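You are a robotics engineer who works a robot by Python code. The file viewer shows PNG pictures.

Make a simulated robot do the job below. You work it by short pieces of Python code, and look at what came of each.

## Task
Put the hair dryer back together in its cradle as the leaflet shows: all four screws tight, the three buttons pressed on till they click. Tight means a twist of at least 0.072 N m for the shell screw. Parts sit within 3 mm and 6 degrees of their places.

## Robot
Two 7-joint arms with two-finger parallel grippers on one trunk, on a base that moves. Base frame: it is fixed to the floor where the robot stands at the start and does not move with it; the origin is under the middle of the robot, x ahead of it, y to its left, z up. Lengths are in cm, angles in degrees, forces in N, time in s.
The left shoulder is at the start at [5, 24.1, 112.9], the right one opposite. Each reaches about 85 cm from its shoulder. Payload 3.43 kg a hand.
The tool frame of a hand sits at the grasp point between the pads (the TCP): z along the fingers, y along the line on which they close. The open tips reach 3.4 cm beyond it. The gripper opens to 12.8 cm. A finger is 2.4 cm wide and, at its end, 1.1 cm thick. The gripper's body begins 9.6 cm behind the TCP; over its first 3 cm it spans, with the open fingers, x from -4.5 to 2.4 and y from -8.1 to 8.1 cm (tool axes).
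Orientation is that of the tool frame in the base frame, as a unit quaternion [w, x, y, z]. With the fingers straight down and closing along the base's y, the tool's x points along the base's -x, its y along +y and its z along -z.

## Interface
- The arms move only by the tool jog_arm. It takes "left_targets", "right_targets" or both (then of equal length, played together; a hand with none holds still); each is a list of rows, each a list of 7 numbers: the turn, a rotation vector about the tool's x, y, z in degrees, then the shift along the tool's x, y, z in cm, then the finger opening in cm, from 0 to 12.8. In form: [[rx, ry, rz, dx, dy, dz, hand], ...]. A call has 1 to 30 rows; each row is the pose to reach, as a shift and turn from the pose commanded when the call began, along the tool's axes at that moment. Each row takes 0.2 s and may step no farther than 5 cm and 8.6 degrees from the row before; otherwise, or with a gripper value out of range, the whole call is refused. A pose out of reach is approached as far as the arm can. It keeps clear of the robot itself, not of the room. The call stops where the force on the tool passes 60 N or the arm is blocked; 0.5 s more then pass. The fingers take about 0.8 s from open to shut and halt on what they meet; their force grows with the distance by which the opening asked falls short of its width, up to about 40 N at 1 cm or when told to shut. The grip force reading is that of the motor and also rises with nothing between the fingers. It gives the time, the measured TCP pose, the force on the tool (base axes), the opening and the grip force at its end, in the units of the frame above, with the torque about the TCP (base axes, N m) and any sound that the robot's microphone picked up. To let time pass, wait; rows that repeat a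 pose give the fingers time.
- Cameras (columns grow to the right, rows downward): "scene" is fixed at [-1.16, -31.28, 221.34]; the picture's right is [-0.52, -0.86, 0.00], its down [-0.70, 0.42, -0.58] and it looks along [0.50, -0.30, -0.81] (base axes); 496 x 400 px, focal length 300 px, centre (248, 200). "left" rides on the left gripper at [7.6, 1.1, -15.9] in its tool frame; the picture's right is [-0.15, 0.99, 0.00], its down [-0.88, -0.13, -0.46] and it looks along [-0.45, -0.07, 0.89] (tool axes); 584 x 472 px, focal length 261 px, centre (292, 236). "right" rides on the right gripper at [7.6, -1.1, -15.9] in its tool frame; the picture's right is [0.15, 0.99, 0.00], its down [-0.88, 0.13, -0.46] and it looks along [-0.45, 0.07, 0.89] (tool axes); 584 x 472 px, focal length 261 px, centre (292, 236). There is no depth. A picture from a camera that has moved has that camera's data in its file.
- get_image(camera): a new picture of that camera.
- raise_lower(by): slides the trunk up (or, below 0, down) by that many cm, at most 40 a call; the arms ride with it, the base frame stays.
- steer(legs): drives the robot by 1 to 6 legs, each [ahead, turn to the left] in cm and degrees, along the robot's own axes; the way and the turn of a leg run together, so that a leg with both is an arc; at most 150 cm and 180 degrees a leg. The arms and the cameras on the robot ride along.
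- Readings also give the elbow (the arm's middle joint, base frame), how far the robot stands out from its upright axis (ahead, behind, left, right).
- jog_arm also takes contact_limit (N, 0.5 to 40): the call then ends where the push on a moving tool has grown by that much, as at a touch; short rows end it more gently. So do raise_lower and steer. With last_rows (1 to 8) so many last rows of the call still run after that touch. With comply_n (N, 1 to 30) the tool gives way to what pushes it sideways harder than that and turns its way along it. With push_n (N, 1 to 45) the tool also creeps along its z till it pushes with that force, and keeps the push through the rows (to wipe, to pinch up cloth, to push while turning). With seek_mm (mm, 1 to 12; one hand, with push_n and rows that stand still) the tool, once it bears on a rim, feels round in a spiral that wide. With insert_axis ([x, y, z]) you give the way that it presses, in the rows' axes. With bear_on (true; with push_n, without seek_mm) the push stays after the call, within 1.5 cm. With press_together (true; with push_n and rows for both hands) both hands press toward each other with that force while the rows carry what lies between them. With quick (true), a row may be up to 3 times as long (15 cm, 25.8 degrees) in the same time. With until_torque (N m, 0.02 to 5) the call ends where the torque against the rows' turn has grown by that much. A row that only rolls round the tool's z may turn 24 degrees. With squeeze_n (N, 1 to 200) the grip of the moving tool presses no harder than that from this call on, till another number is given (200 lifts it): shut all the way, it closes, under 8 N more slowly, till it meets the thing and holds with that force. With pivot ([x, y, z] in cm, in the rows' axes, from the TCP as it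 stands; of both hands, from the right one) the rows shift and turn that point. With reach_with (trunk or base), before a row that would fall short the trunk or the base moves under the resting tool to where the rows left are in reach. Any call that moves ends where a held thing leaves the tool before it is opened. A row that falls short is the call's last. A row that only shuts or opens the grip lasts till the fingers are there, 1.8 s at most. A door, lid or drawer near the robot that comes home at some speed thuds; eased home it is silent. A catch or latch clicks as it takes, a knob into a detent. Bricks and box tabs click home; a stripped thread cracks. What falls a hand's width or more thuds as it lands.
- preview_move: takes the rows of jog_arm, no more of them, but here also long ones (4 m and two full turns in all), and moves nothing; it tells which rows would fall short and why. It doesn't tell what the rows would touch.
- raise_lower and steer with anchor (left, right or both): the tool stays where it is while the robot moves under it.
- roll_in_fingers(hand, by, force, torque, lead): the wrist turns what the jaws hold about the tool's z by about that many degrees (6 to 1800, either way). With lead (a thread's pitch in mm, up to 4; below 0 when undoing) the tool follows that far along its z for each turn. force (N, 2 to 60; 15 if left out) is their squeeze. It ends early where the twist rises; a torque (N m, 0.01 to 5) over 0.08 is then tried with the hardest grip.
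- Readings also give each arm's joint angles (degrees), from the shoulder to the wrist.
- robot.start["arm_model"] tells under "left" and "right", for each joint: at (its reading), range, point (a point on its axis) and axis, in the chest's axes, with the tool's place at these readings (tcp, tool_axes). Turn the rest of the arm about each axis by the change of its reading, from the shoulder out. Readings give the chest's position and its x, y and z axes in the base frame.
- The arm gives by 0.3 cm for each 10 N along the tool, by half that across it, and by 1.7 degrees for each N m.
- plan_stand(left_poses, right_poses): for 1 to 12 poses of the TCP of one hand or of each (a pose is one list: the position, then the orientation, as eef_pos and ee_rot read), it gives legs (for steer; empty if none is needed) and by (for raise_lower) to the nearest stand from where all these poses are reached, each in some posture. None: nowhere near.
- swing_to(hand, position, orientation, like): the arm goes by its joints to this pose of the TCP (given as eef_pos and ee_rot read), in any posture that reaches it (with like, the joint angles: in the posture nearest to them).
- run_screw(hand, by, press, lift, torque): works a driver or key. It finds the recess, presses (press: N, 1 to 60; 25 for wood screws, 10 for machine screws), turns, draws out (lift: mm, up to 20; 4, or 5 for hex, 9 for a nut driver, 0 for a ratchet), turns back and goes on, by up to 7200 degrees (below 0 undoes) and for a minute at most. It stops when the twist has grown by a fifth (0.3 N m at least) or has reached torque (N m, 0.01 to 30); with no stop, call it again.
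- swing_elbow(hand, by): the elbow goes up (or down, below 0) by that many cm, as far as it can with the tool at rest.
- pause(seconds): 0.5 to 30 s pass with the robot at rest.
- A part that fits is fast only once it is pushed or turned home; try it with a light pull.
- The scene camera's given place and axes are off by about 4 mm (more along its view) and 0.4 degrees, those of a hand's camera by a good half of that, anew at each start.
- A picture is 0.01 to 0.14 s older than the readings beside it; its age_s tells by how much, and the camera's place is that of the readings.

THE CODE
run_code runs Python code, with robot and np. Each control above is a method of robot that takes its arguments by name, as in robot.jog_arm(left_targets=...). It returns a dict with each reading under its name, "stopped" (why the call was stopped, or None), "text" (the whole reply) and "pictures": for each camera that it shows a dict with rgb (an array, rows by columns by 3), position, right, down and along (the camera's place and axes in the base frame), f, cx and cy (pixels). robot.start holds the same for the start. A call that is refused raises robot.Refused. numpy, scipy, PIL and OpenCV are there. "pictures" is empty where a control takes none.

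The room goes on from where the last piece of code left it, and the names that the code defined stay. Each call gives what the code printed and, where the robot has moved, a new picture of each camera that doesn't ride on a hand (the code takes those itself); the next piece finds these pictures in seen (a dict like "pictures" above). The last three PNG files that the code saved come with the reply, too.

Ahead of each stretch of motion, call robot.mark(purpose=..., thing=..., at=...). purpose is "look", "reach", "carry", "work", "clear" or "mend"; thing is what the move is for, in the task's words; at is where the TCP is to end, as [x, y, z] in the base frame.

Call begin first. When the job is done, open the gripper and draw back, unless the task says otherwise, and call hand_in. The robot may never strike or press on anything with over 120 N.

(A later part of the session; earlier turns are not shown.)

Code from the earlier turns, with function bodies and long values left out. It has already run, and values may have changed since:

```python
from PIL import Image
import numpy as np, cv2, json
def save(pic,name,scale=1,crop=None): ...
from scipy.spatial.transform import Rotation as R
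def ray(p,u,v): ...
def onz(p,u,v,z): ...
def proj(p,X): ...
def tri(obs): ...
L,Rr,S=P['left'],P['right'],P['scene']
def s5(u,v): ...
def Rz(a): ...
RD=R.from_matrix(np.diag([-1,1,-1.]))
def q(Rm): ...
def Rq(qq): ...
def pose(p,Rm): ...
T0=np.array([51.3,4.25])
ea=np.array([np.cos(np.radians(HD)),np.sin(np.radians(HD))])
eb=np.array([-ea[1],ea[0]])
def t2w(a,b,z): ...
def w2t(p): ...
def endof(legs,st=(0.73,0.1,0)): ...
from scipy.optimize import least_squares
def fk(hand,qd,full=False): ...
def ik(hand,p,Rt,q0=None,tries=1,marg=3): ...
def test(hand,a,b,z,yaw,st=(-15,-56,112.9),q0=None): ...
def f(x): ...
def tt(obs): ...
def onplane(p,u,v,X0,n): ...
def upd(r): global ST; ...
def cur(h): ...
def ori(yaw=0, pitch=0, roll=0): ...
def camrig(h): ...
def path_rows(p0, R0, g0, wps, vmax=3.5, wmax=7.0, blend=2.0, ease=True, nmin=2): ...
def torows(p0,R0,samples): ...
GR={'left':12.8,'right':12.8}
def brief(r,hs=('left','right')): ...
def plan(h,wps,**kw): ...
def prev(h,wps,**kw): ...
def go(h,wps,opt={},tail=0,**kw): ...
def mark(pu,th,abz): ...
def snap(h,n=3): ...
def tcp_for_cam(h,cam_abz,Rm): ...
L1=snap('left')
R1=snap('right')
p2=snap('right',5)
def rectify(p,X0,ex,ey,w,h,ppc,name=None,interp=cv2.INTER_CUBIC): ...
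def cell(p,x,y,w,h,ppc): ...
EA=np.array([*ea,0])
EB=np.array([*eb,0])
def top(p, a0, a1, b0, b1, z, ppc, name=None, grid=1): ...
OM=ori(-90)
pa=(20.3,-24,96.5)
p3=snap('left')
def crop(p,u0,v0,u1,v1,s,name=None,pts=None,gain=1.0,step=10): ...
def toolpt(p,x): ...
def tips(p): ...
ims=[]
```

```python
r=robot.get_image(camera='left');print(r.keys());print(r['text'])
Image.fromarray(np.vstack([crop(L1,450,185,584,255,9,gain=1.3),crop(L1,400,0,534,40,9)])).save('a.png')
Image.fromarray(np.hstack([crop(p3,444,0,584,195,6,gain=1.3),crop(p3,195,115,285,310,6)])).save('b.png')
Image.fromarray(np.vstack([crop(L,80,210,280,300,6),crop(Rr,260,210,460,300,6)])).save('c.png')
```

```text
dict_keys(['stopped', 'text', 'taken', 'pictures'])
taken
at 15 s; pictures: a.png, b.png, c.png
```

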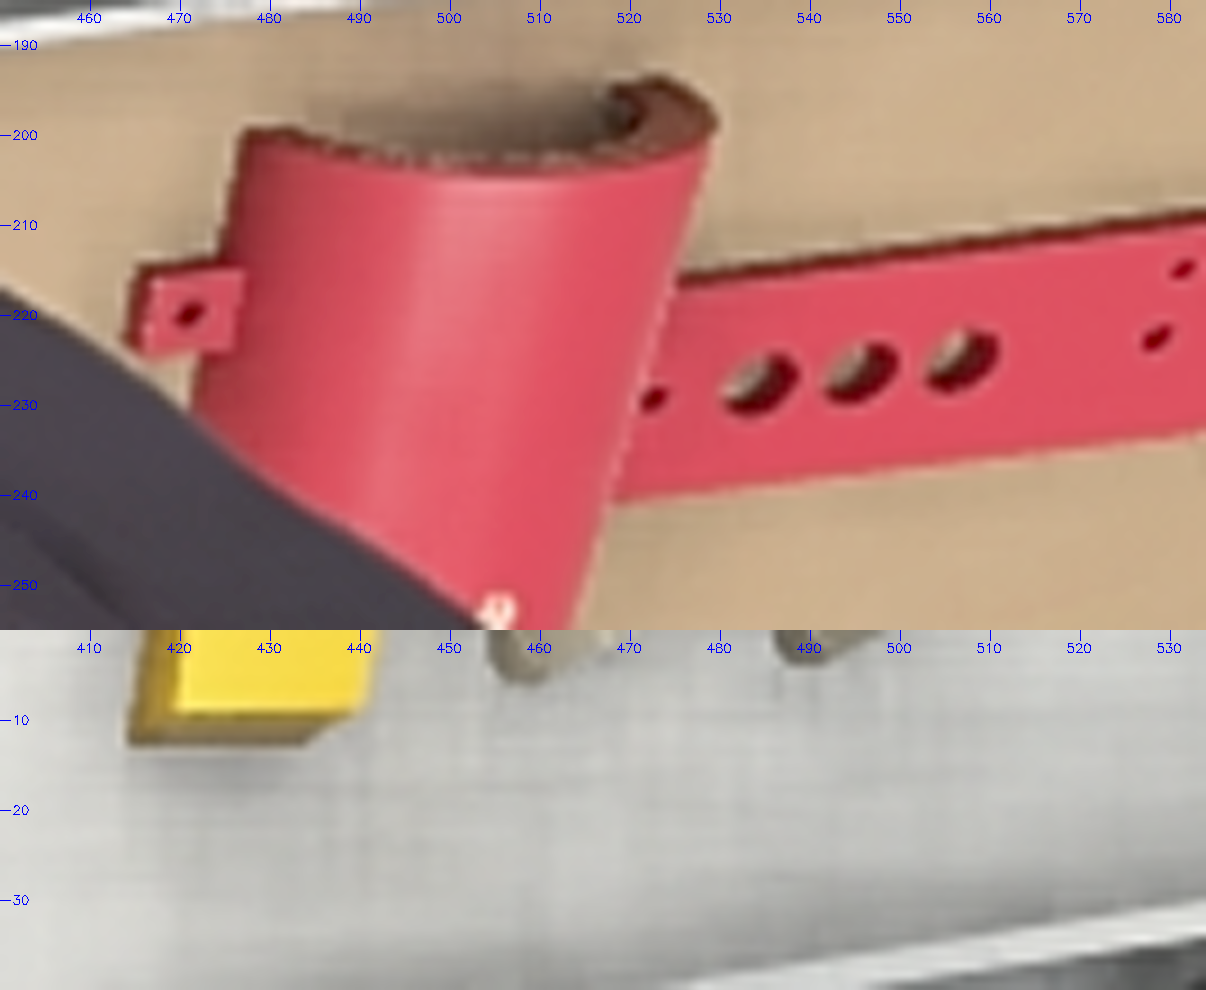

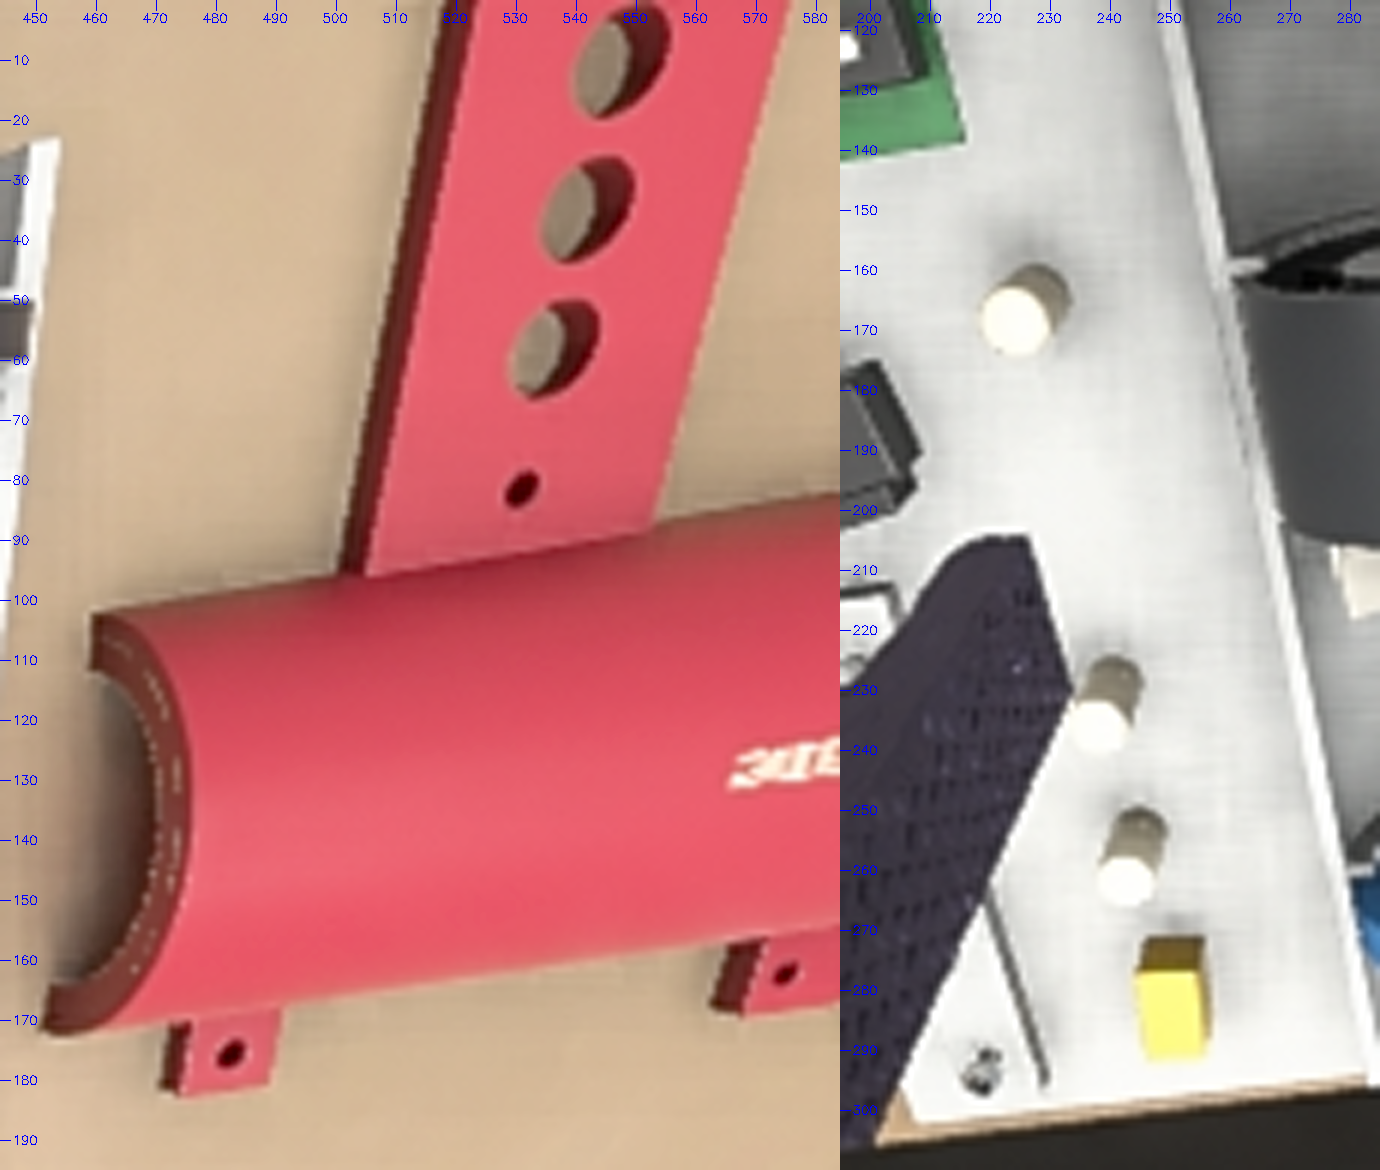

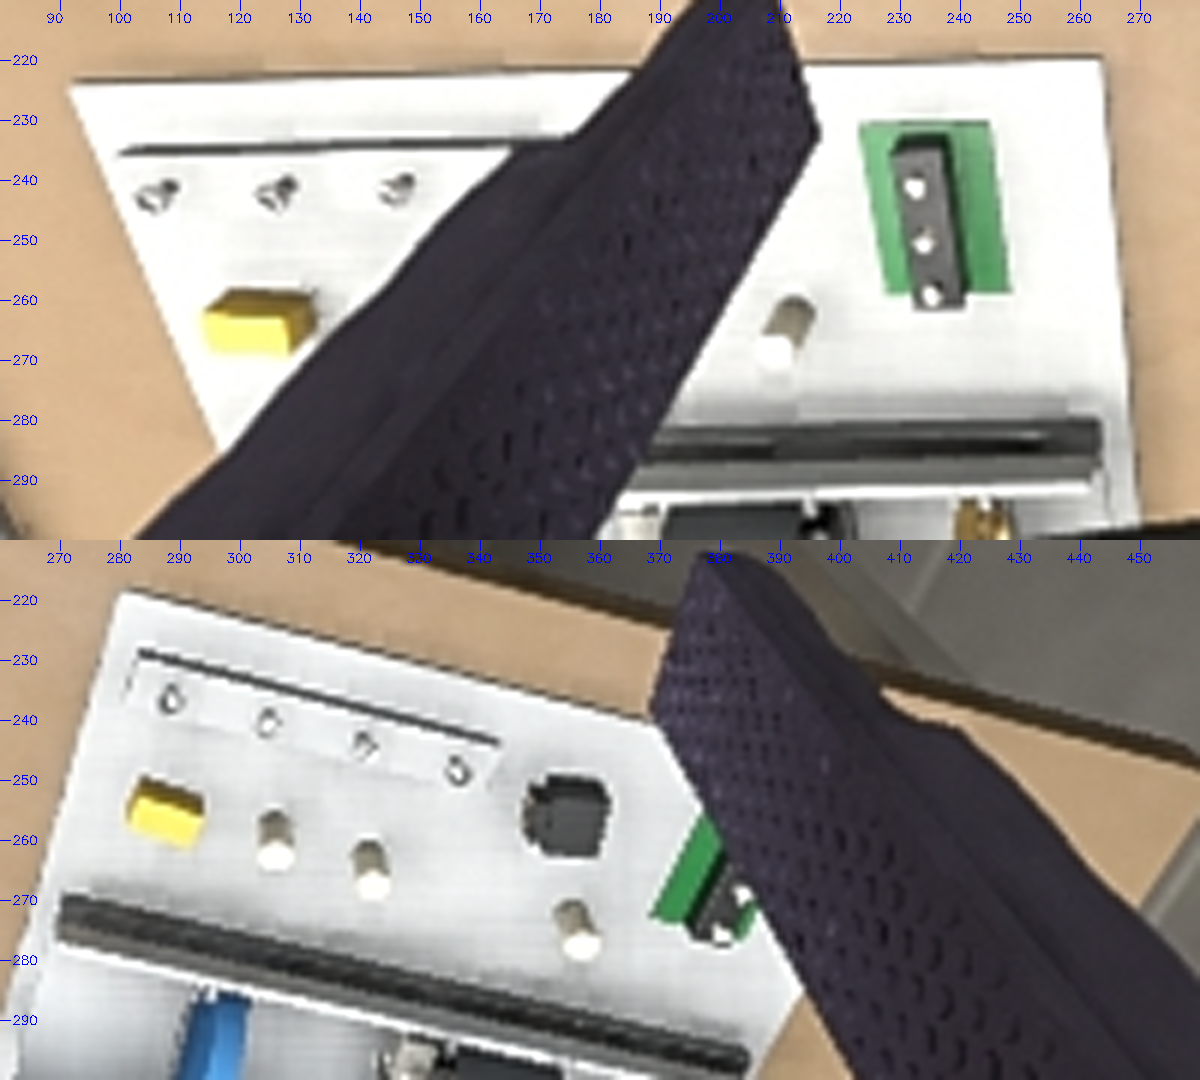

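```python
def blob(p,u,v,rad=4,dark=True,ch=0):
    im=p['rgb'].astype(float);g=im[...,ch] if ch is not None else im.min(2)
    for it in range(3):
        ys,xs=np.mgrid[max(0,int(v-rad-1)):min(g.shape[0],int(v+rad+2)),max(0,int(u-rad-1)):min(g.shape[1],int(u+rad+2))]
        w=g[ys,xs];d=np.hypot(xs+.5-u,ys+.5-v);m=d<=rad
        w=-w if dark else w
        bg=np.median(w[(d>rad-1)&(d<=rad+.5)]);pk=w[m].max()
        ww=np.clip((w-bg)/(pk-bg)-0.25,0,0.5)*m
        u=((xs+.5)*ww).sum()/ww.sum();v=((ys+.5)*ww).sum()/ww.sum()
    return float(u),float(v)
for p,h,i in [(L,'left','L0'),(Rr,'right','R0')]: p['hand']=h;p['id']=i
def nominal(h):
    s=1 if h=='left' else -1
    az=np.radians(8.5*s);t=np.radians(27.09)
    al=np.array([-np.sin(t)*np.cos(az),-np.sin(t)*np.sin(az),np.cos(t)]);ri=np.array([-np.sin(az),np.cos(az),0]);do=np.cross(al,ri)
    return np.array([7.6,1.135*s,-15.92]),np.stack([ri,do,al],1)
def Cm(p):
    M=np.stack([p['right'],p['down'],p['along']],1);U,_,V=np.linalg.svd(M);return U@V
OBS=[];TIP=[]
def add(p,**kw):
    for k,uv in kw.items(): OBS.append((p,k,uv[0],uv[1],uv[2] if len(uv)>2 else 0.35))
add(L1,ulug=blob(L1,471.1,219.9,3),uh1=blob(L1,522.6,229.2,3),ub1=(534.4,227.7),ub2=(545.7,226.4),ub3=(556.9,225.1),yFR=(419.3,9.0,.5),yFL=(440,8.9,.6))
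add(p3,ulug=blob(p3,482.5,175.6,4),uh1=blob(p3,531,81.5,5),ub1=(536.5,58.2),ub2=(542,35),ub3=(547.6,10.2),yFL=(255.6,276.5,.5),yFR=(256.6,291.5,.5),yNL=(244.4,276.6,.5),yNR=(245.5,291.7,.5),
    B1=(224.6,168.5),B2=(238.5,236.2),B3=(242.7,261.8),pin3=blob(p3,195.5,122.3,4.5,False,None),pin2=blob(p3,178,125,4.5,False,None),pin1=blob(p3,160.5,128,4.5,False,None))
add(L,pin1=blob(L,232.6,241.3,3,False,None),pin2=blob(L,233.9,250.5,3,False,None),pin3=(235.2,259.2),B1=(209.3,268.2,.5),yNR=(113.5,262.2,.6),yNL=(127.6,262,.6),yFL=(129,268.5,.6),yFR=(115.3,268.7,.6),trNR=(91.5,224.5,.6))
add(Rr,B1=(357,277,.5),B2=(322.2,267.3,.5),B3=(306.2,262.3,.5),pin2=(384,269.3,.5),pin3=(380.3,275.7,.5),trNR=(280.3,218.6,.6))
add(L1,h1=blob(L1,220.5,101,3.5),h2=blob(L1,200,7.5,4),h3=blob(L1,215.5,176,3.5),h4=blob(L1,296.5,165.5,3.5))
add(R1,h1=blob(R1,453,171,3),h2=blob(R1,479,113,3),h3=blob(R1,415,216.5,3),h4=blob(R1,473.5,226.5,3))
TIP+=[('left',12.82,1,-1,208.6,206.6),('left',12.82,-1,-1,216.8,232.2),('left',12.82,1,1,376.3,182.3),('left',12.82,-1,1,376.5,210.7),
      ('left',9.96,1,-1,226.3,204.3),('left',9.96,-1,-1,233.7,230.1),('left',9.96,1,1,357.8,184.7)]
CAL={'left':np.zeros(6),'right':np.zeros(6)};DP={};PT={}
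def campose(p,cal=None,dp=None):
    cal=CAL[p['hand']] if cal is None else cal
    dp=DP.get(p['id'],np.zeros(6)) if dp is None else dp
    C=Cm(p);n0,N=nominal(p['hand']);Rt=C@N.T;t=p['position']-Rt@n0
    Rt=R.from_rotvec(np.radians(dp[3:])).as_matrix()@Rt;t=t+dp[:3]
    return t+Rt@(n0+cal[:3]),Rt@R.from_rotvec(np.radians(cal[3:])).as_matrix()@N,t,Rt
def cal(p,usedp=True):
    o,C,t,Rt=campose(p,None,None if usedp else np.zeros(6));d=dict(p);d.update(position=o,right=C[:,0],down=C[:,1],along=C[:,2],tcp=t,Rt=Rt);return d
def pj(o,C,X,f=260.9):
    d=(X-o)@C;return np.stack([292+f*d[...,0]/d[...,2],236+f*d[...,1]/d[...,2]],-1)
EXTRA=[]
def BA(verbose=True,sp=0.04,sr=0.07):
    pics={};[pics.setdefault(o[0]['id'],o[0]) for o in OBS];ids=list(pics)
    names=sorted({o[1] for o in OBS if sum(x[1]==o[1] for x in OBS)>1})
    ob=[o for o in OBS if o[1] in names]
    X0=[PT[n] if n in PT else tri([(o[0],o[2],o[3]) for o in ob if o[1]==n])[0] for n in names]
    x0=np.r_[CAL['left'],CAL['right'],0.18,1.15,3.4,np.concatenate([DP.get(i,np.zeros(6)) for i in ids]),np.ravel(X0)]
    by={i:[k for k,o in enumerate(ob) if o[0]['id']==i] for i in ids};ni=np.array([names.index(o[1]) for o in ob]);uv=np.array([o[2:4] for o in ob]);sg=np.array([o[4] for o in ob])
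    def f(x,parts=False):
        c={'left':x[:6],'right':x[6:12]};go_,w,zt=x[12:15];dp=x[15:15+6*len(ids)].reshape(-1,6);X=x[15+6*len(ids):].reshape(-1,3)
        e=np.zeros((len(ob),2))
        for j,i in enumerate(ids):
            if not by[i]: continue
            o,C,_,_=campose(pics[i],c[pics[i]['hand']],dp[j]);e[by[i]]=pj(o,C,X[ni[by[i]]])-uv[by[i]]
        et=[]
        for h,g,sx,sy,u,v in TIP:
            n0,N=nominal(h);et.append(pj(n0+c[h][:3],R.from_rotvec(np.radians(c[h][3:])).as_matrix()@N,np.array([sx*w,sy*(g/2+go_),zt]))-[u,v])
        if parts: return e,np.array(et),dp,X
        D={n:X[k] for k,n in enumerate(names)}
        ex=[fn(D) for fn in EXTRA]
        return np.r_[(e/sg[:,None]).ravel(),np.ravel(et)/0.5,x[:3]/.2,x[3:6]/.25,x[6:9]/.2,x[9:12]/.25,(go_-.15)/.15,(w-1.2)/.1,(zt-3.4)/.05,(dp[:,:3]/sp).ravel(),(dp[:,3:]/sr).ravel(),ex]
    s=least_squares(f,x0,loss='soft_l1',f_scale=2)
    x=s.x;e,et,dp,X=f(x,True);CAL['left']=x[:6];CAL['right']=x[6:12]
    sd=np.sqrt(np.diag(np.linalg.inv(s.jac.T@s.jac)))
    for j,i in enumerate(ids): DP[i]=dp[j]
    for k,n in enumerate(names): PT[n]=X[k]
    print('cost',round(s.cost,1),'n',len(ob),'L',x[:6],'+-',sd[:6],'\nR',x[6:12],'+-',sd[6:12],'tip',x[12:15])
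    print('bad',[(o[0]['id'],o[1],np.round(ee,1).tolist()) for o,ee in zip(ob,e) if np.abs(ee).max()>0.8],'tips',np.abs(et).max())
    if verbose:
        for k,n in enumerate(names): print(n,w2t(X[k]),sd[15+6*len(ids)+3*k:][:3])
        print({i:np.round(DP[i],2).tolist() for i in ids})
BA()
```

```text
cost 7.9 n 45 L [-0.15  0.02  0.01  0.26 -0.22  0.22] +- [0.08 0.05 0.11 0.12 0.14 0.08] 
R [ 0.08  0.05  0.05 -0.01  0.12 -0.16] +- [0.16 0.16 0.15 0.17 0.17 0.18] tip [0.13 1.15 3.4 ]
bad [] tips 0.41860629931466065
B1 [ 12.75 -21.95  82.76] [0.06 0.06 0.17]
B2 [ 12.22 -30.49  82.83] [0.07 0.08 0.19]
B3 [ 11.83 -34.33  82.86] [0.07 0.09 0.19]
h1 [ 18.7  -65.85  85.4 ] [0.06 0.07 0.22]
h2 [  9.28 -65.7   85.39] [0.08 0.07 0.23]
h3 [ 28.11 -69.18  85.41] [0.08 0.07 0.21]
h4 [ 28.27 -57.25  85.44] [0.08 0.07 0.24]
pin1 [  7.25 -16.84  82.81] [0.06 0.06 0.15]
pin2 [  9.14 -16.86  82.83] [0.06 0.05 0.15]
pin3 [ 11.02 -16.9   82.72] [0.06 0.05 0.15]
trNR [  3.98 -42.21  80.7 ] [0.12 0.15 0.26]
ub1 [ 46.29 -16.41  80.57] [0.11 0.08 0.21]
ub2 [ 46.28 -14.5   80.59] [0.11 0.08 0.22]
ub3 [ 46.29 -12.59  80.58] [0.12 0.08 0.22]
uh1 [ 46.26 -18.48  80.61] [0.1  0.08 0.21]
ulug [ 43.01 -27.99  80.63] [0.08 0.07 0.19]
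yFL [ 12.71 -37.47  82.11] [0.07 0.08 0.15]
yFR [ 12.39 -40.    82.26] [0.06 0.08 0.15]
yNL [ 11.23 -37.27  82.09] [0.08 0.13 0.22]
yNR [ 10.91 -39.58  82.53] [0.08 0.14 0.21]
{0: [0.02, -0.0, -0.02, -0.04, -0.0, -0.01], 3: [-0.01, -0.0, 0.03, -0.01, -0.01, -0.02], 'L0': [-0.0, 0.0, -0.0, 0.01, 0.01, -0.01], 'R0': [-0.0, 0.0, -0.0, 0.0, 0.01, 0.01], 1: [0.0, -0.0, -0.0, -0.01, -0.0, 0.0]}
at 15 s; pictures: none, as the robot has not moved
```

```python
def profile(p,A,B,z,wid=0.3,n=None,ch=None):
    # mean brightness along table-frame segment A->B (a,b), averaged across +-wid
    A=np.array(A,float);B=np.array(B,float);Ln=np.linalg.norm(B-A);n=n or int(Ln*50)+1
    d=(B-A)/Ln;nn=np.array([-d[1],d[0]]);t=np.linspace(0,Ln,n);w=np.linspace(-wid,wid,9)
    ab=A+t[None,:,None]*d+w[:,None,None]*nn
    X=np.concatenate([T0+ab[...,:1]*ea+ab[...,1:]*eb,np.full(ab.shape[:2]+(1,),z)],-1)
    uv=(proj(p,X)-.5).astype(np.float32);im=cv2.remap(p['rgb'],uv[...,0],uv[...,1],cv2.INTER_CUBIC).astype(float).mean(0)
    return A+t[:,None]*d,(im.mean(1) if ch is None else im[:,ch])
def peaks(p,A,B,z,wid=0.3,prom=15,ch=None,sign=1):
    from scipy.signal import find_peaks,peak_widths
    ab,g=profile(p,A,B,z,wid,ch=ch);g=g*sign;k,_=find_peaks(g,prominence=prom)
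    if not len(k): return []
    W=peak_widths(g,k,0.5);c=(W[2]+W[3])/2;ax=int(np.argmax(np.abs(np.array(B)-A)))
    return [(round(float(np.interp(x,np.arange(len(g)),ab[:,ax])),2),round(float(w/50),2)) for x,w in zip(c,W[0])]
for z in (84.6,85.0,85.4):
    print(z)
    print(' p3',peaks(cal(p3),(15,-18.5),(37,-18.5),z))
    print(' p3',peaks(cal(p3),(15,-30),(26,-30),z))
    print(' L1',peaks(cal(L1),(15,-30),(37,-30),z))
    print(' L1',peaks(cal(L1),(15,-37),(37,-37),z))
    print(' L0',peaks(cal(L),(15,-18.5),(19,-18.5),z))
Image.fromarray(np.vstack([top(cal(p3),15,37,-42,-11,85.0,30),top(cal(L1),15,37,-42,-11,85.0,30)])).save('a.png')
```

```text
84.6
 p3 [(17.01, 0.33), (20.43, 5.87), (25.26, 2.15), (27.43, 0.1), (27.97, 0.42), (31.77, 4.03), (35.33, 0.39)]
 p3 [(16.83, 0.32), (20.36, 5.82), (20.36, 5.82), (24.23, 0.34)]
 L1 [(16.85, 0.37), (18.06, 1.35), (22.84, 1.5), (24.24, 0.44), (25.22, 0.93), (27.83, 0.44), (28.47, 0.39), (31.16, 0.25), (32.02, 0.25), (32.91, 0.3), (34.58, 0.43), (35.28, 0.25)]
 L1 [(16.74, 0.36), (17.68, 0.9), (23.17, 0.71), (24.14, 0.46), (25.29, 1.12), (27.72, 0.43), (28.58, 0.63), (34.24, 0.45), (35.13, 0.35)]
 L0 [(16.06, 0.34), (17.01, 0.47)]
85.0
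 p3 [(17.07, 0.32), (20.44, 5.8), (25.2, 2.12), (27.34, 0.1), (27.87, 0.41), (31.62, 3.96), (35.12, 0.39)]
 p3 [(16.89, 0.31), (20.4, 5.79), (24.18, 0.34)]
 L1 [(16.88, 0.37), (17.87, 0.88), (20.53, 0.21), (23.04, 1.17), (24.2, 0.45), (25.3, 1.13), (27.75, 0.45), (31.06, 0.3), (32.81, 0.29), (34.13, 0.74), (35.1, 0.3)]
 L1 [(16.77, 0.35), (17.5, 0.57), (23.25, 0.6), (24.1, 0.45), (25.26, 1.17), (27.64, 0.42), (28.51, 0.63), (34.06, 0.46), (34.97, 0.37), (36.75, 0.37)]
 L0 [(15.74, 0.33), (16.68, 0.46), (18.85, 0.22)]
85.4
 p3 [(17.13, 0.31), (19.21, 3.23), (25.15, 2.1), (27.25, 0.1), (27.78, 0.41), (31.45, 3.84), (34.92, 0.39)]
 p3 [(16.96, 0.31), (20.4, 5.81), (24.13, 0.35)]
 L1 [(16.92, 0.36), (17.67, 0.7), (20.53, 0.19), (23.22, 0.85), (24.17, 0.48), (25.33, 1.01), (27.67, 0.44), (28.42, 0.45), (31.02, 0.24), (31.9, 0.55), (32.68, 0.38), (33.61, 0.98), (34.92, 0.37)]
 L1 [(16.81, 0.35), (24.08, 0.49), (25.18, 0.98), (27.57, 0.42), (33.89, 0.46), (34.82, 0.36), (36.58, 0.69)]
 L0 [(15.42, 0.33), (16.37, 0.65), (18.47, 0.31)]
at 15 s; pictures: a.png
```

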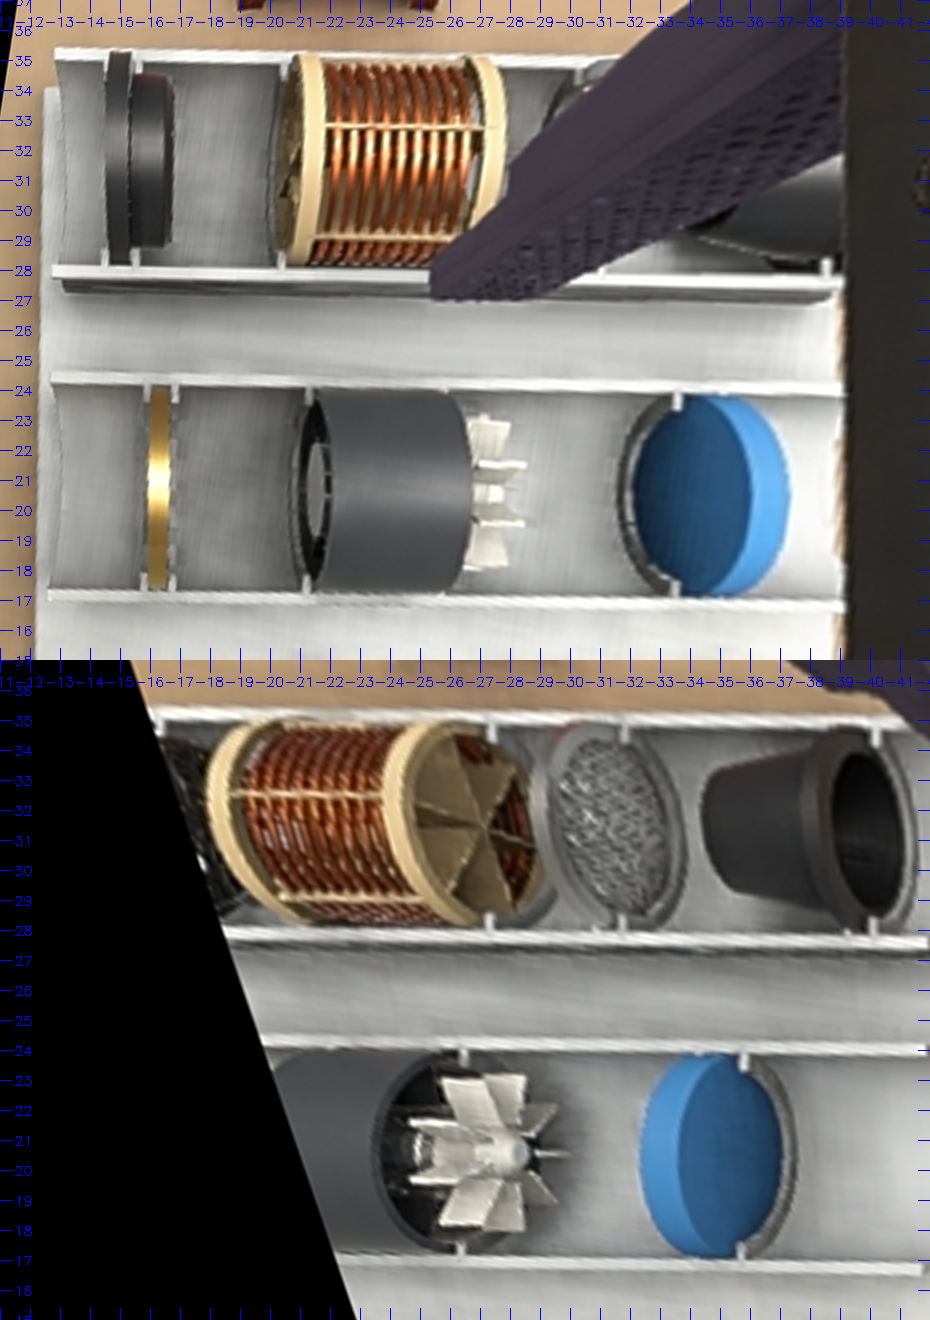

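```python
HD=-7.07;ea=np.array([np.cos(np.radians(HD)),np.sin(np.radians(HD))]);eb=np.array([-ea[1],ea[0]]);RT=Rz(HD);EA=np.array([*ea,0]);EB=np.array([*eb,0])
for n in ['h1','h2','h3','h4']: print(n,w2t(PT[n]))
ZT=84.5
c3,c0=cal(p3),cal(L1)
print(' p3',peaks(c3,(15,-13.5),(37,-13.5),ZT));print(' p3',peaks(c3,(15,-18.5),(37,-18.5),ZT));print(' p3',peaks(c3,(15,-30),(26,-30),ZT));print(' L1',peaks(c0,(15,-37),(37,-37),ZT))
for a in (17.75,24.15,28.7,35.1):
    print(a,'p3',peaks(c3,(a,-12),(a,-39),ZT,0.08,20));print(a,'L1',peaks(c0,(a,-14),(a,-42),ZT,0.08,20))
for a in (21.1,27.45):
    print('shell',a,peaks(c0,(a,-52),(a,-74),85.4,0.08,20,ch=1))
print(peaks(c0,(18,-60),(30,-60),85.4,0.3,20,ch=1),peaks(c0,(18,-69.5),(30,-69.5),85.4,0.3,20,ch=1))
top(c3,15,27,-31,-13,ZT,70,'a.png');top(c0,17,31,-74,-52,85.4,60,'b.png')
```

```text
h1 [ 19.68 -65.56  85.4 ]
h2 [ 10.25 -65.55  85.39]
h3 [ 29.14 -68.76  85.41]
h4 [ 29.12 -56.83  85.44]
 p3 [(17.27, 0.32), (20.87, 5.67), (25.57, 2.2), (25.73, 1.27), (28.27, 0.43), (31.28, 4.84), (35.65, 0.39)]
 p3 [(17.27, 0.33), (19.36, 3.29), (25.61, 2.29), (27.72, 0.09), (28.26, 0.41), (31.75, 3.29), (35.65, 0.4)]
 p3 [(17.26, 0.32), (20.84, 5.93), (24.67, 0.34)]
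 L1 [(17.27, 0.36), (18.65, 1.72), (24.7, 0.44), (25.79, 1.21), (28.29, 0.43), (32.86, 1.33), (34.92, 0.41), (35.7, 0.34)]
17.75 p3 [(-15.54, 0.24), (-16.5, 0.24), (-18.31, 2.59), (-21.04, 0.27), (-26.2, 0.28), (-29.17, 6.32), (-33.56, 0.3)]
17.75 L1 [(-23.01, 3.34), (-25.72, 0.29), (-30.59, 4.98), (-35.18, 0.26), (-40.09, 3.34)]
24.15 p3 [(-15.53, 0.23), (-16.49, 0.22), (-18.1, 2.15), (-21.04, 0.25), (-29.67, 5.88), (-33.55, 0.31)]
24.15 L1 [(-19.51, 0.94), (-25.73, 0.31), (-31.18, 6.23), (-35.17, 0.3), (-40.33, 2.94)]
28.7 p3 [(-14.04, 0.22), (-15.08, 0.31), (-17.67, 3.19), (-20.04, 0.29), (-21.18, 0.22), (-21.64, 0.27), (-22.12, 0.19), (-22.56, 0.28), (-23.02, 0.23), (-23.51, 0.24), (-24.0, 0.24), (-24.53, 0.26), (-25.01, 0.25), (-32.32, 3.05), (-38.53, 0.35)]
28.7 L1 [(-17.5, 0.12), (-19.49, 1.97), (-23.59, 1.33), (-25.59, 0.59), (-26.51, 0.32), (-29.34, 2.27), (-31.01, 0.29), (-34.09, 3.44), (-38.59, 0.22), (-39.48, 0.26)]
35.1 p3 [(-13.96, 0.1), (-14.86, 0.08), (-15.09, 0.26), (-18.01, 2.16), (-20.02, 0.23), (-21.0, 0.73), (-22.34, 0.15), (-22.97, 0.21), (-23.38, 0.16), (-23.92, 0.24), (-24.43, 0.27), (-24.99, 0.27), (-25.48, 0.29), (-25.98, 0.22), (-27.03, 0.76), (-30.03, 0.29), (-30.48, 0.27)]
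35.1 L1 [(-15.29, 0.33), (-18.06, 0.69), (-19.63, 0.21), (-21.22, 0.29), (-21.73, 0.18), (-22.15, 0.22), (-22.68, 0.37), (-23.91, 0.76), (-26.5, 0.34), (-29.77, 1.61), (-30.98, 0.32), (-34.01, 2.76), (-39.48, 0.31), (-40.66, 1.22)]
shell 21.1 [(-53.55, 0.08), (-54.36, 0.24), (-55.31, 0.28), (-61.6, 0.27), (-66.13, 0.25), (-68.61, 0.27), (-70.15, 0.28), (-71.01, 0.25), (-72.55, 0.71)]
shell 27.45 [(-54.38, 0.32), (-55.32, 0.28), (-61.6, 0.3), (-66.13, 0.29), (-68.61, 0.31), (-70.16, 0.29), (-71.0, 0.28), (-72.53, 0.75)]
[(20.78, 0.2), (24.19, 1.53), (28.1, 0.12)] [(20.78, 0.18), (24.24, 1.38), (28.09, 0.19)]
at 15 s; pictures: a.png, b.png
```

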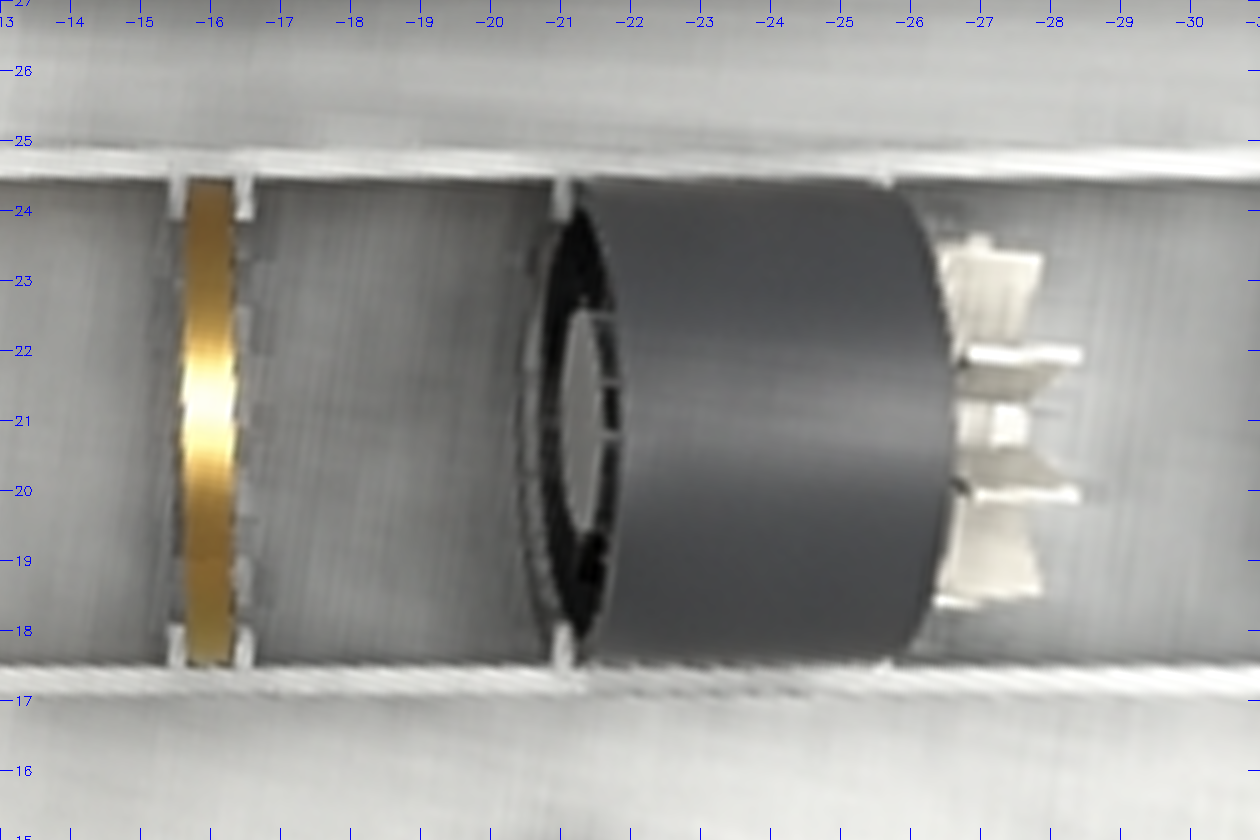

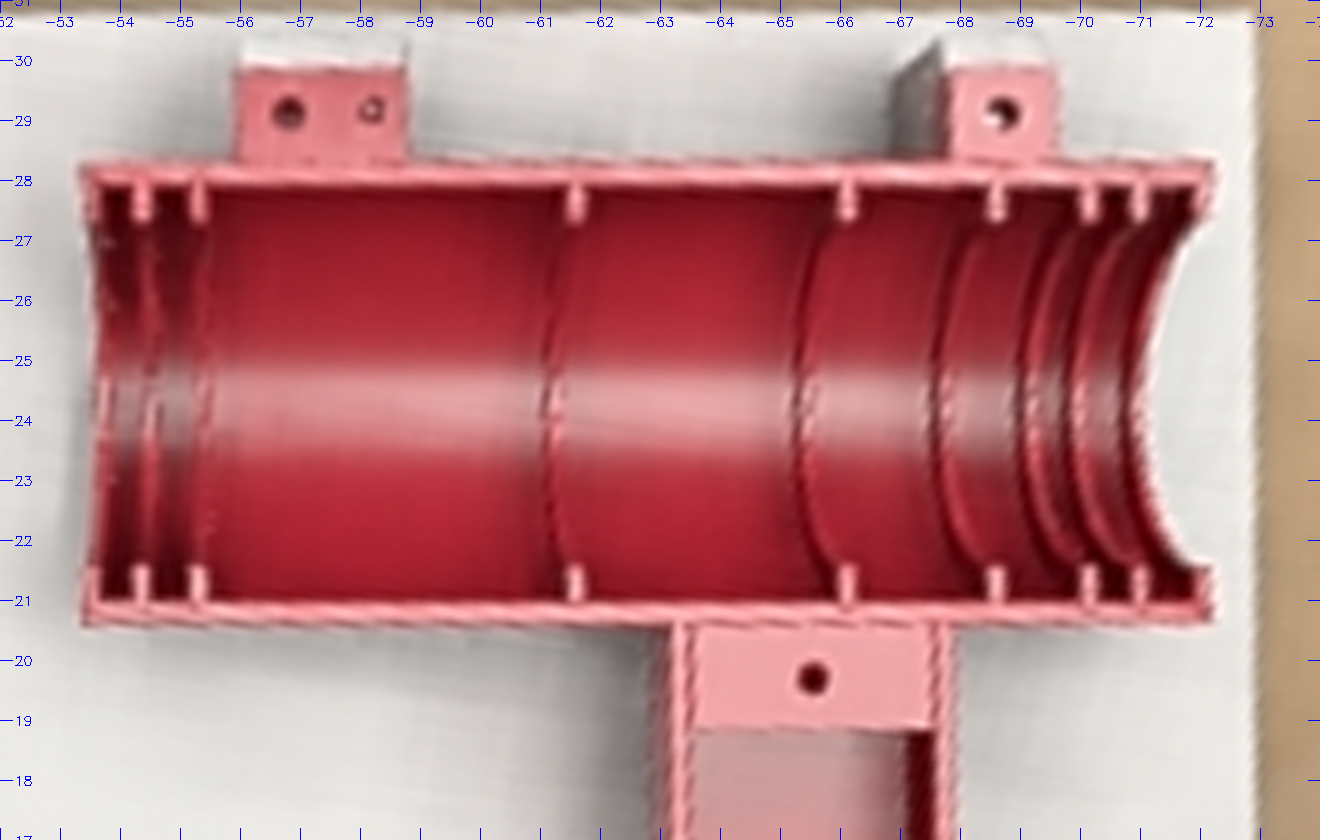

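```python
def cur(h):
    p=dict(robot.get_image(camera=h)['pictures'][h]);p['hand']=h;p['id']=None
    _,_,t,Rt=campose(p,None,np.zeros(6));return t,R.from_matrix(Rt)
def where(h):
    t,Rm=cur(h);e=(RT.inv()*Rm*RD.inv()).as_euler('ZYX',degrees=True)*[1,-1,1];print(h,'now',w2t(t),e);return w2t(t),e
def grip(h,g,sq=None,n=1):
    opt={} if sq is None else {'squeeze_n':sq}
    r=upd(robot.jog_arm(**{h+'_targets':[[0,0,0,0,0,0,g]]*n},**opt));GR[h]=g;brief(r,(h,));return r
OM=ori(-90)
where('left')
go('left',[((20.97,-23.4,92.5),OM,8.7),((20.97,-23.4,88.15),OM,8.7)],vmax=2.5)
where('left')
p4=snap('left');save(p4,'l.png',2)
```

```text
left now [ 20.56 -23.61  96.35] [-89.19  -0.04   0.1 ]
t=16.9 stopped=None chestz=112.87 left joints allow a turn about the tool's z of: [120.0, -210.0]
left: abz=[ 21.01 -23.41  88.26] ypr=[-89.74  -0.08  -0.09] F=[-0.88  0.6   0.3 ] T=[-0.02 -0.01  0.02] gap=8.67 gf=0.0 q=[82.5, 74.4, -83.6, 120.8, 87.8, -90.4, -44.8]
left now [ 21.   -23.36  88.26] [-89.67  -0.03   0.07]
pic 4 left
at 17 s; pictures: scene, l.png
```

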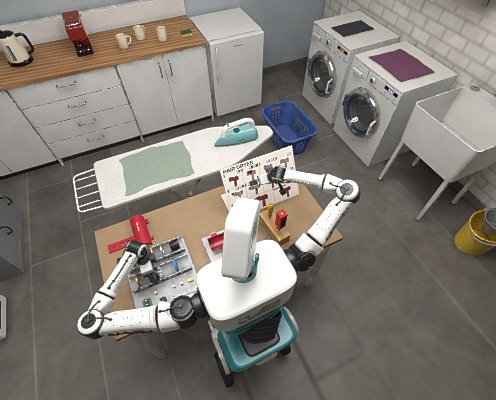

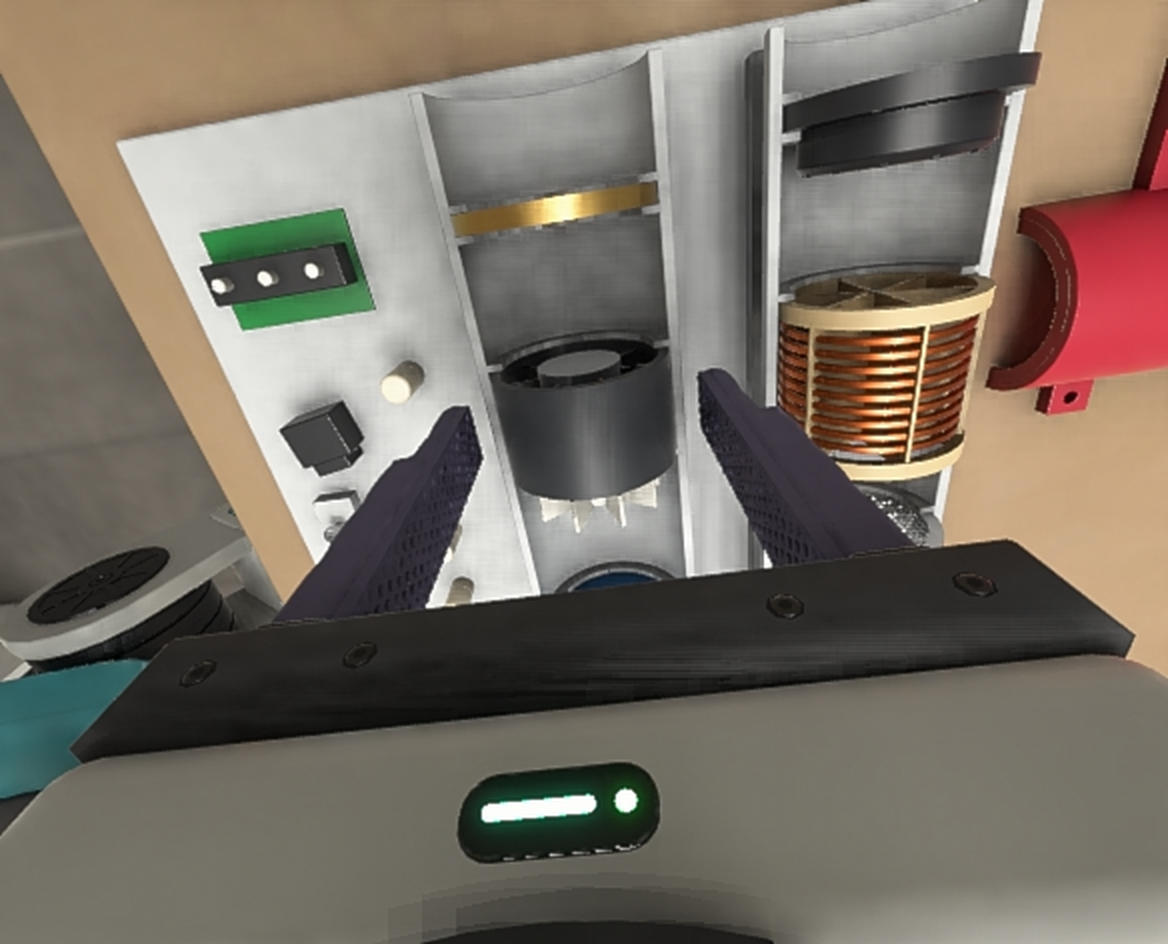

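```python
def addpred(p,names,rad=4,dark=True,ch=0,sig=0.35):
    c=cal(p)
    for n in names:
        u,v=proj(c,PT[n]);uu,vv=blob(p,u,v,rad,dark,ch);print(n,np.round([uu-u,vv-v],1),end='; ');OBS.append((p,n,uu,vv,sig))
    print()
addpred(p4,['pin1','pin2','pin3'],5.5,False,None);addpred(p4,['ulug'],5.5)
add(p4,B1=(198.2,194.3,.5))
BA(False)
c4=cal(p4);c3=cal(p3);c0=cal(L1);print(w2t(c4['tcp']),(RT.inv()*R.from_matrix(c4['Rt'])*RD.inv()).as_euler('ZYX',degrees=True))
for c in (c3,c4):
    print(peaks(c,(15,-13.5),(37,-13.5),ZT));print(peaks(c,(15,-19),(37,-19),ZT))
    for a in (17.75,24.15,28.7): print(a,peaks(c,(a,-12),(a,-22),ZT,0.08,20))
for n in ['h1','h2','h3','h4']: print(n,w2t(PT[n]))
```

```text
pin1 [-0.4 -0.3]; pin2 [ 0.4 -0.5]; pin3 [-0.2 -0.7]; 
ulug [ 1.3 -0.3]; 
cost 9.2 n 50 L [-0.16  0.01  0.04  0.24 -0.22  0.23] +- [0.08 0.05 0.11 0.12 0.13 0.08] 
R [ 0.07  0.05  0.07 -0.01  0.12 -0.16] +- [0.16 0.16 0.15 0.17 0.17 0.18] tip [0.12 1.15 3.39]
bad [] tips 0.43837704441608594
[ 20.99 -23.38  88.25] [-89.68   0.03   0.05]
[(17.29, 0.32), (20.88, 5.67), (25.58, 2.19), (25.74, 1.28), (28.28, 0.43), (31.29, 4.83), (35.67, 0.39)]
[(17.28, 0.33), (19.3, 3.23), (19.3, 3.23), (25.57, 2.19), (28.27, 0.41), (31.79, 3.2), (35.67, 0.41)]
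17.75 [(-15.53, 0.25), (-16.49, 0.24), (-18.31, 2.6), (-21.03, 0.27)]
24.15 [(-15.53, 0.22), (-16.49, 0.22), (-18.09, 2.15), (-21.03, 0.25)]
28.7 [(-14.03, 0.23), (-15.07, 0.31), (-17.66, 3.19), (-20.03, 0.28), (-21.17, 0.22), (-21.62, 0.27)]
[(17.32, 0.32), (20.93, 5.46), (25.54, 2.07), (25.63, 1.02), (28.31, 0.4), (30.88, 3.4), (35.68, 0.39)]
[(17.31, 0.32), (20.69, 3.11), (25.57, 2.13), (25.84, 0.95), (28.3, 0.4), (31.22, 2.68), (35.68, 0.48)]
17.75 [(-12.19, 0.29), (-15.52, 0.2), (-16.47, 0.24), (-18.69, 2.97), (-21.03, 0.27)]
24.15 [(-12.22, 0.37), (-15.52, 0.23), (-16.48, 0.24), (-16.48, 0.24), (-21.02, 0.24)]
28.7 [(-12.34, 0.58), (-14.03, 0.23), (-15.08, 0.27), (-17.63, 3.19), (-20.02, 0.3), (-21.58, 0.25)]
h1 [ 19.69 -65.55  85.37]
h2 [ 10.27 -65.54  85.35]
h3 [ 29.15 -68.75  85.37]
h4 [ 29.14 -56.81  85.41]
at 17 s; pictures: none, as the robot has not moved
```

```python
r=grip('left',0,sq=18)
p5=snap('left');save(p5,'l.png',2)
```

```text
t=18.8 stopped=None chestz=112.87 left joints allow a turn about the tool's z of: [120.0, -210.0]
left: abz=[ 21.01 -23.41  88.29] ypr=[-89.74  -0.16  -0.01] F=[ 0.21 -0.07  0.1 ] T=[-0.04  0.01  0.04] gap=6.63 gf=15.9 q=[82.5, 74.5, -83.5, 120.8, 87.8, -90.4, -44.8]
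pic 5 left
at 19 s; pictures: scene, l.png
```

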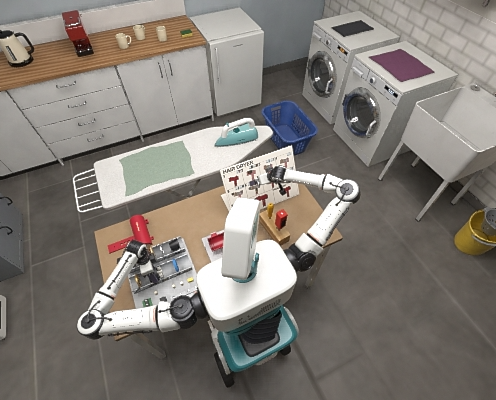

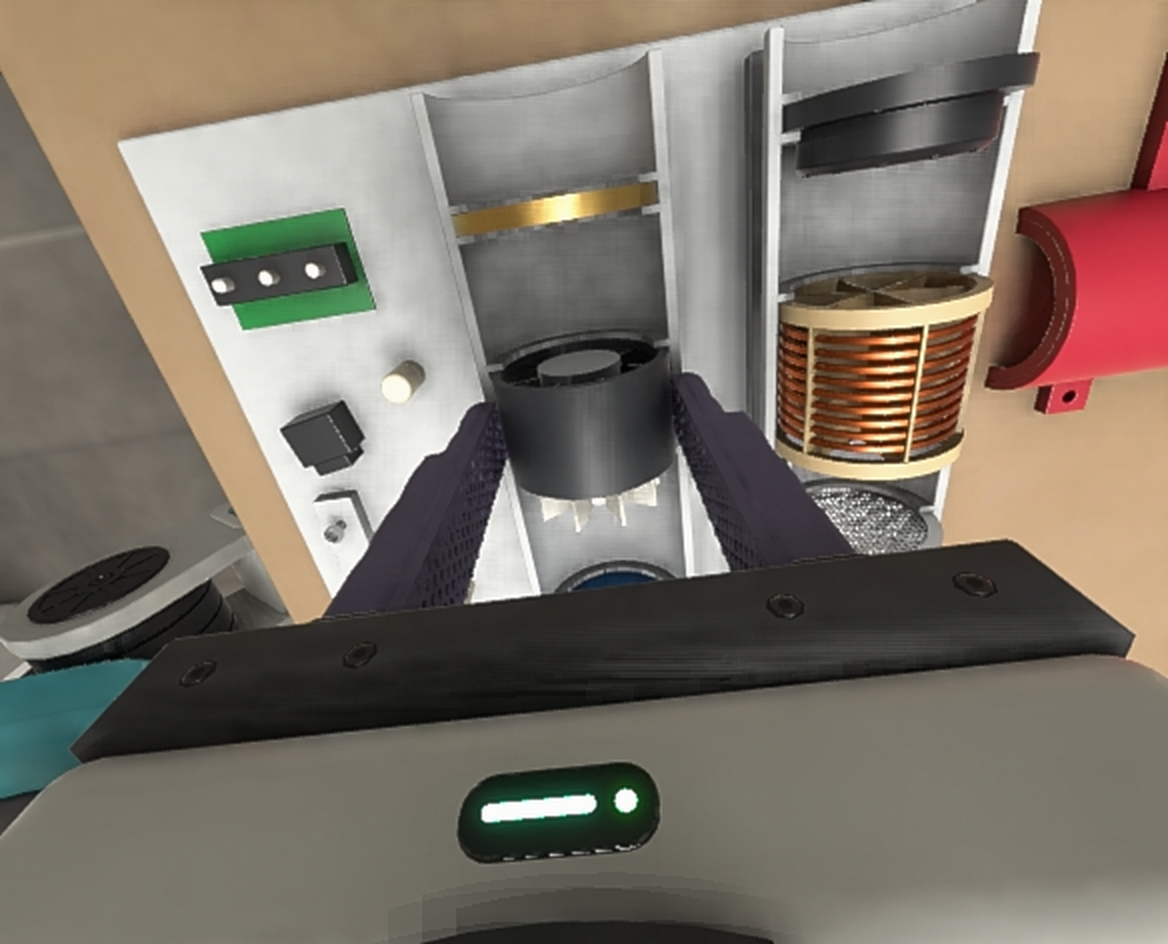

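```python
ZS=85.38;AS=24.44
c5=cal(p5);g5=w2t(c5['tcp']);print(g5)
mark('carry','motor with fan',(AS,-63.87,ZS+3.75))
w=[((g5[0],g5[1],93.0),None),((g5[0],g5[1]-1,97.3),OM),((AS,-62.5,97.3),OM),((AS,-63.87,94.5),OM),((AS,-63.87,92.2),OM)]
prev('left',w,vmax=3.0,blend=1.5)
go('left',w,vmax=3.0,blend=1.5)
where('left')
p6=snap('left');save(p6,'l.png',2)
```

```text
[ 20.98 -23.36  88.29]
20 every row is in reach
t=23.2 stopped=None chestz=112.85 left joints allow a turn about the tool's z of: [160.0, -180.0]
left: abz=[ 24.36 -64.01  92.19] ypr=[-90.15   0.17  -0.15] F=[-0.26 -0.33 -2.3 ] T=[0.02 0.01 0.03] gap=6.63 gf=15.8 q=[92.6, 0.6, -87.9, 87.0, 92.5, -92.1, -5.0]
left now [ 24.45 -63.97  92.05] [-90.08   0.31  -0.1 ]
pic 6 left
at 23 s; pictures: scene, l.png
```

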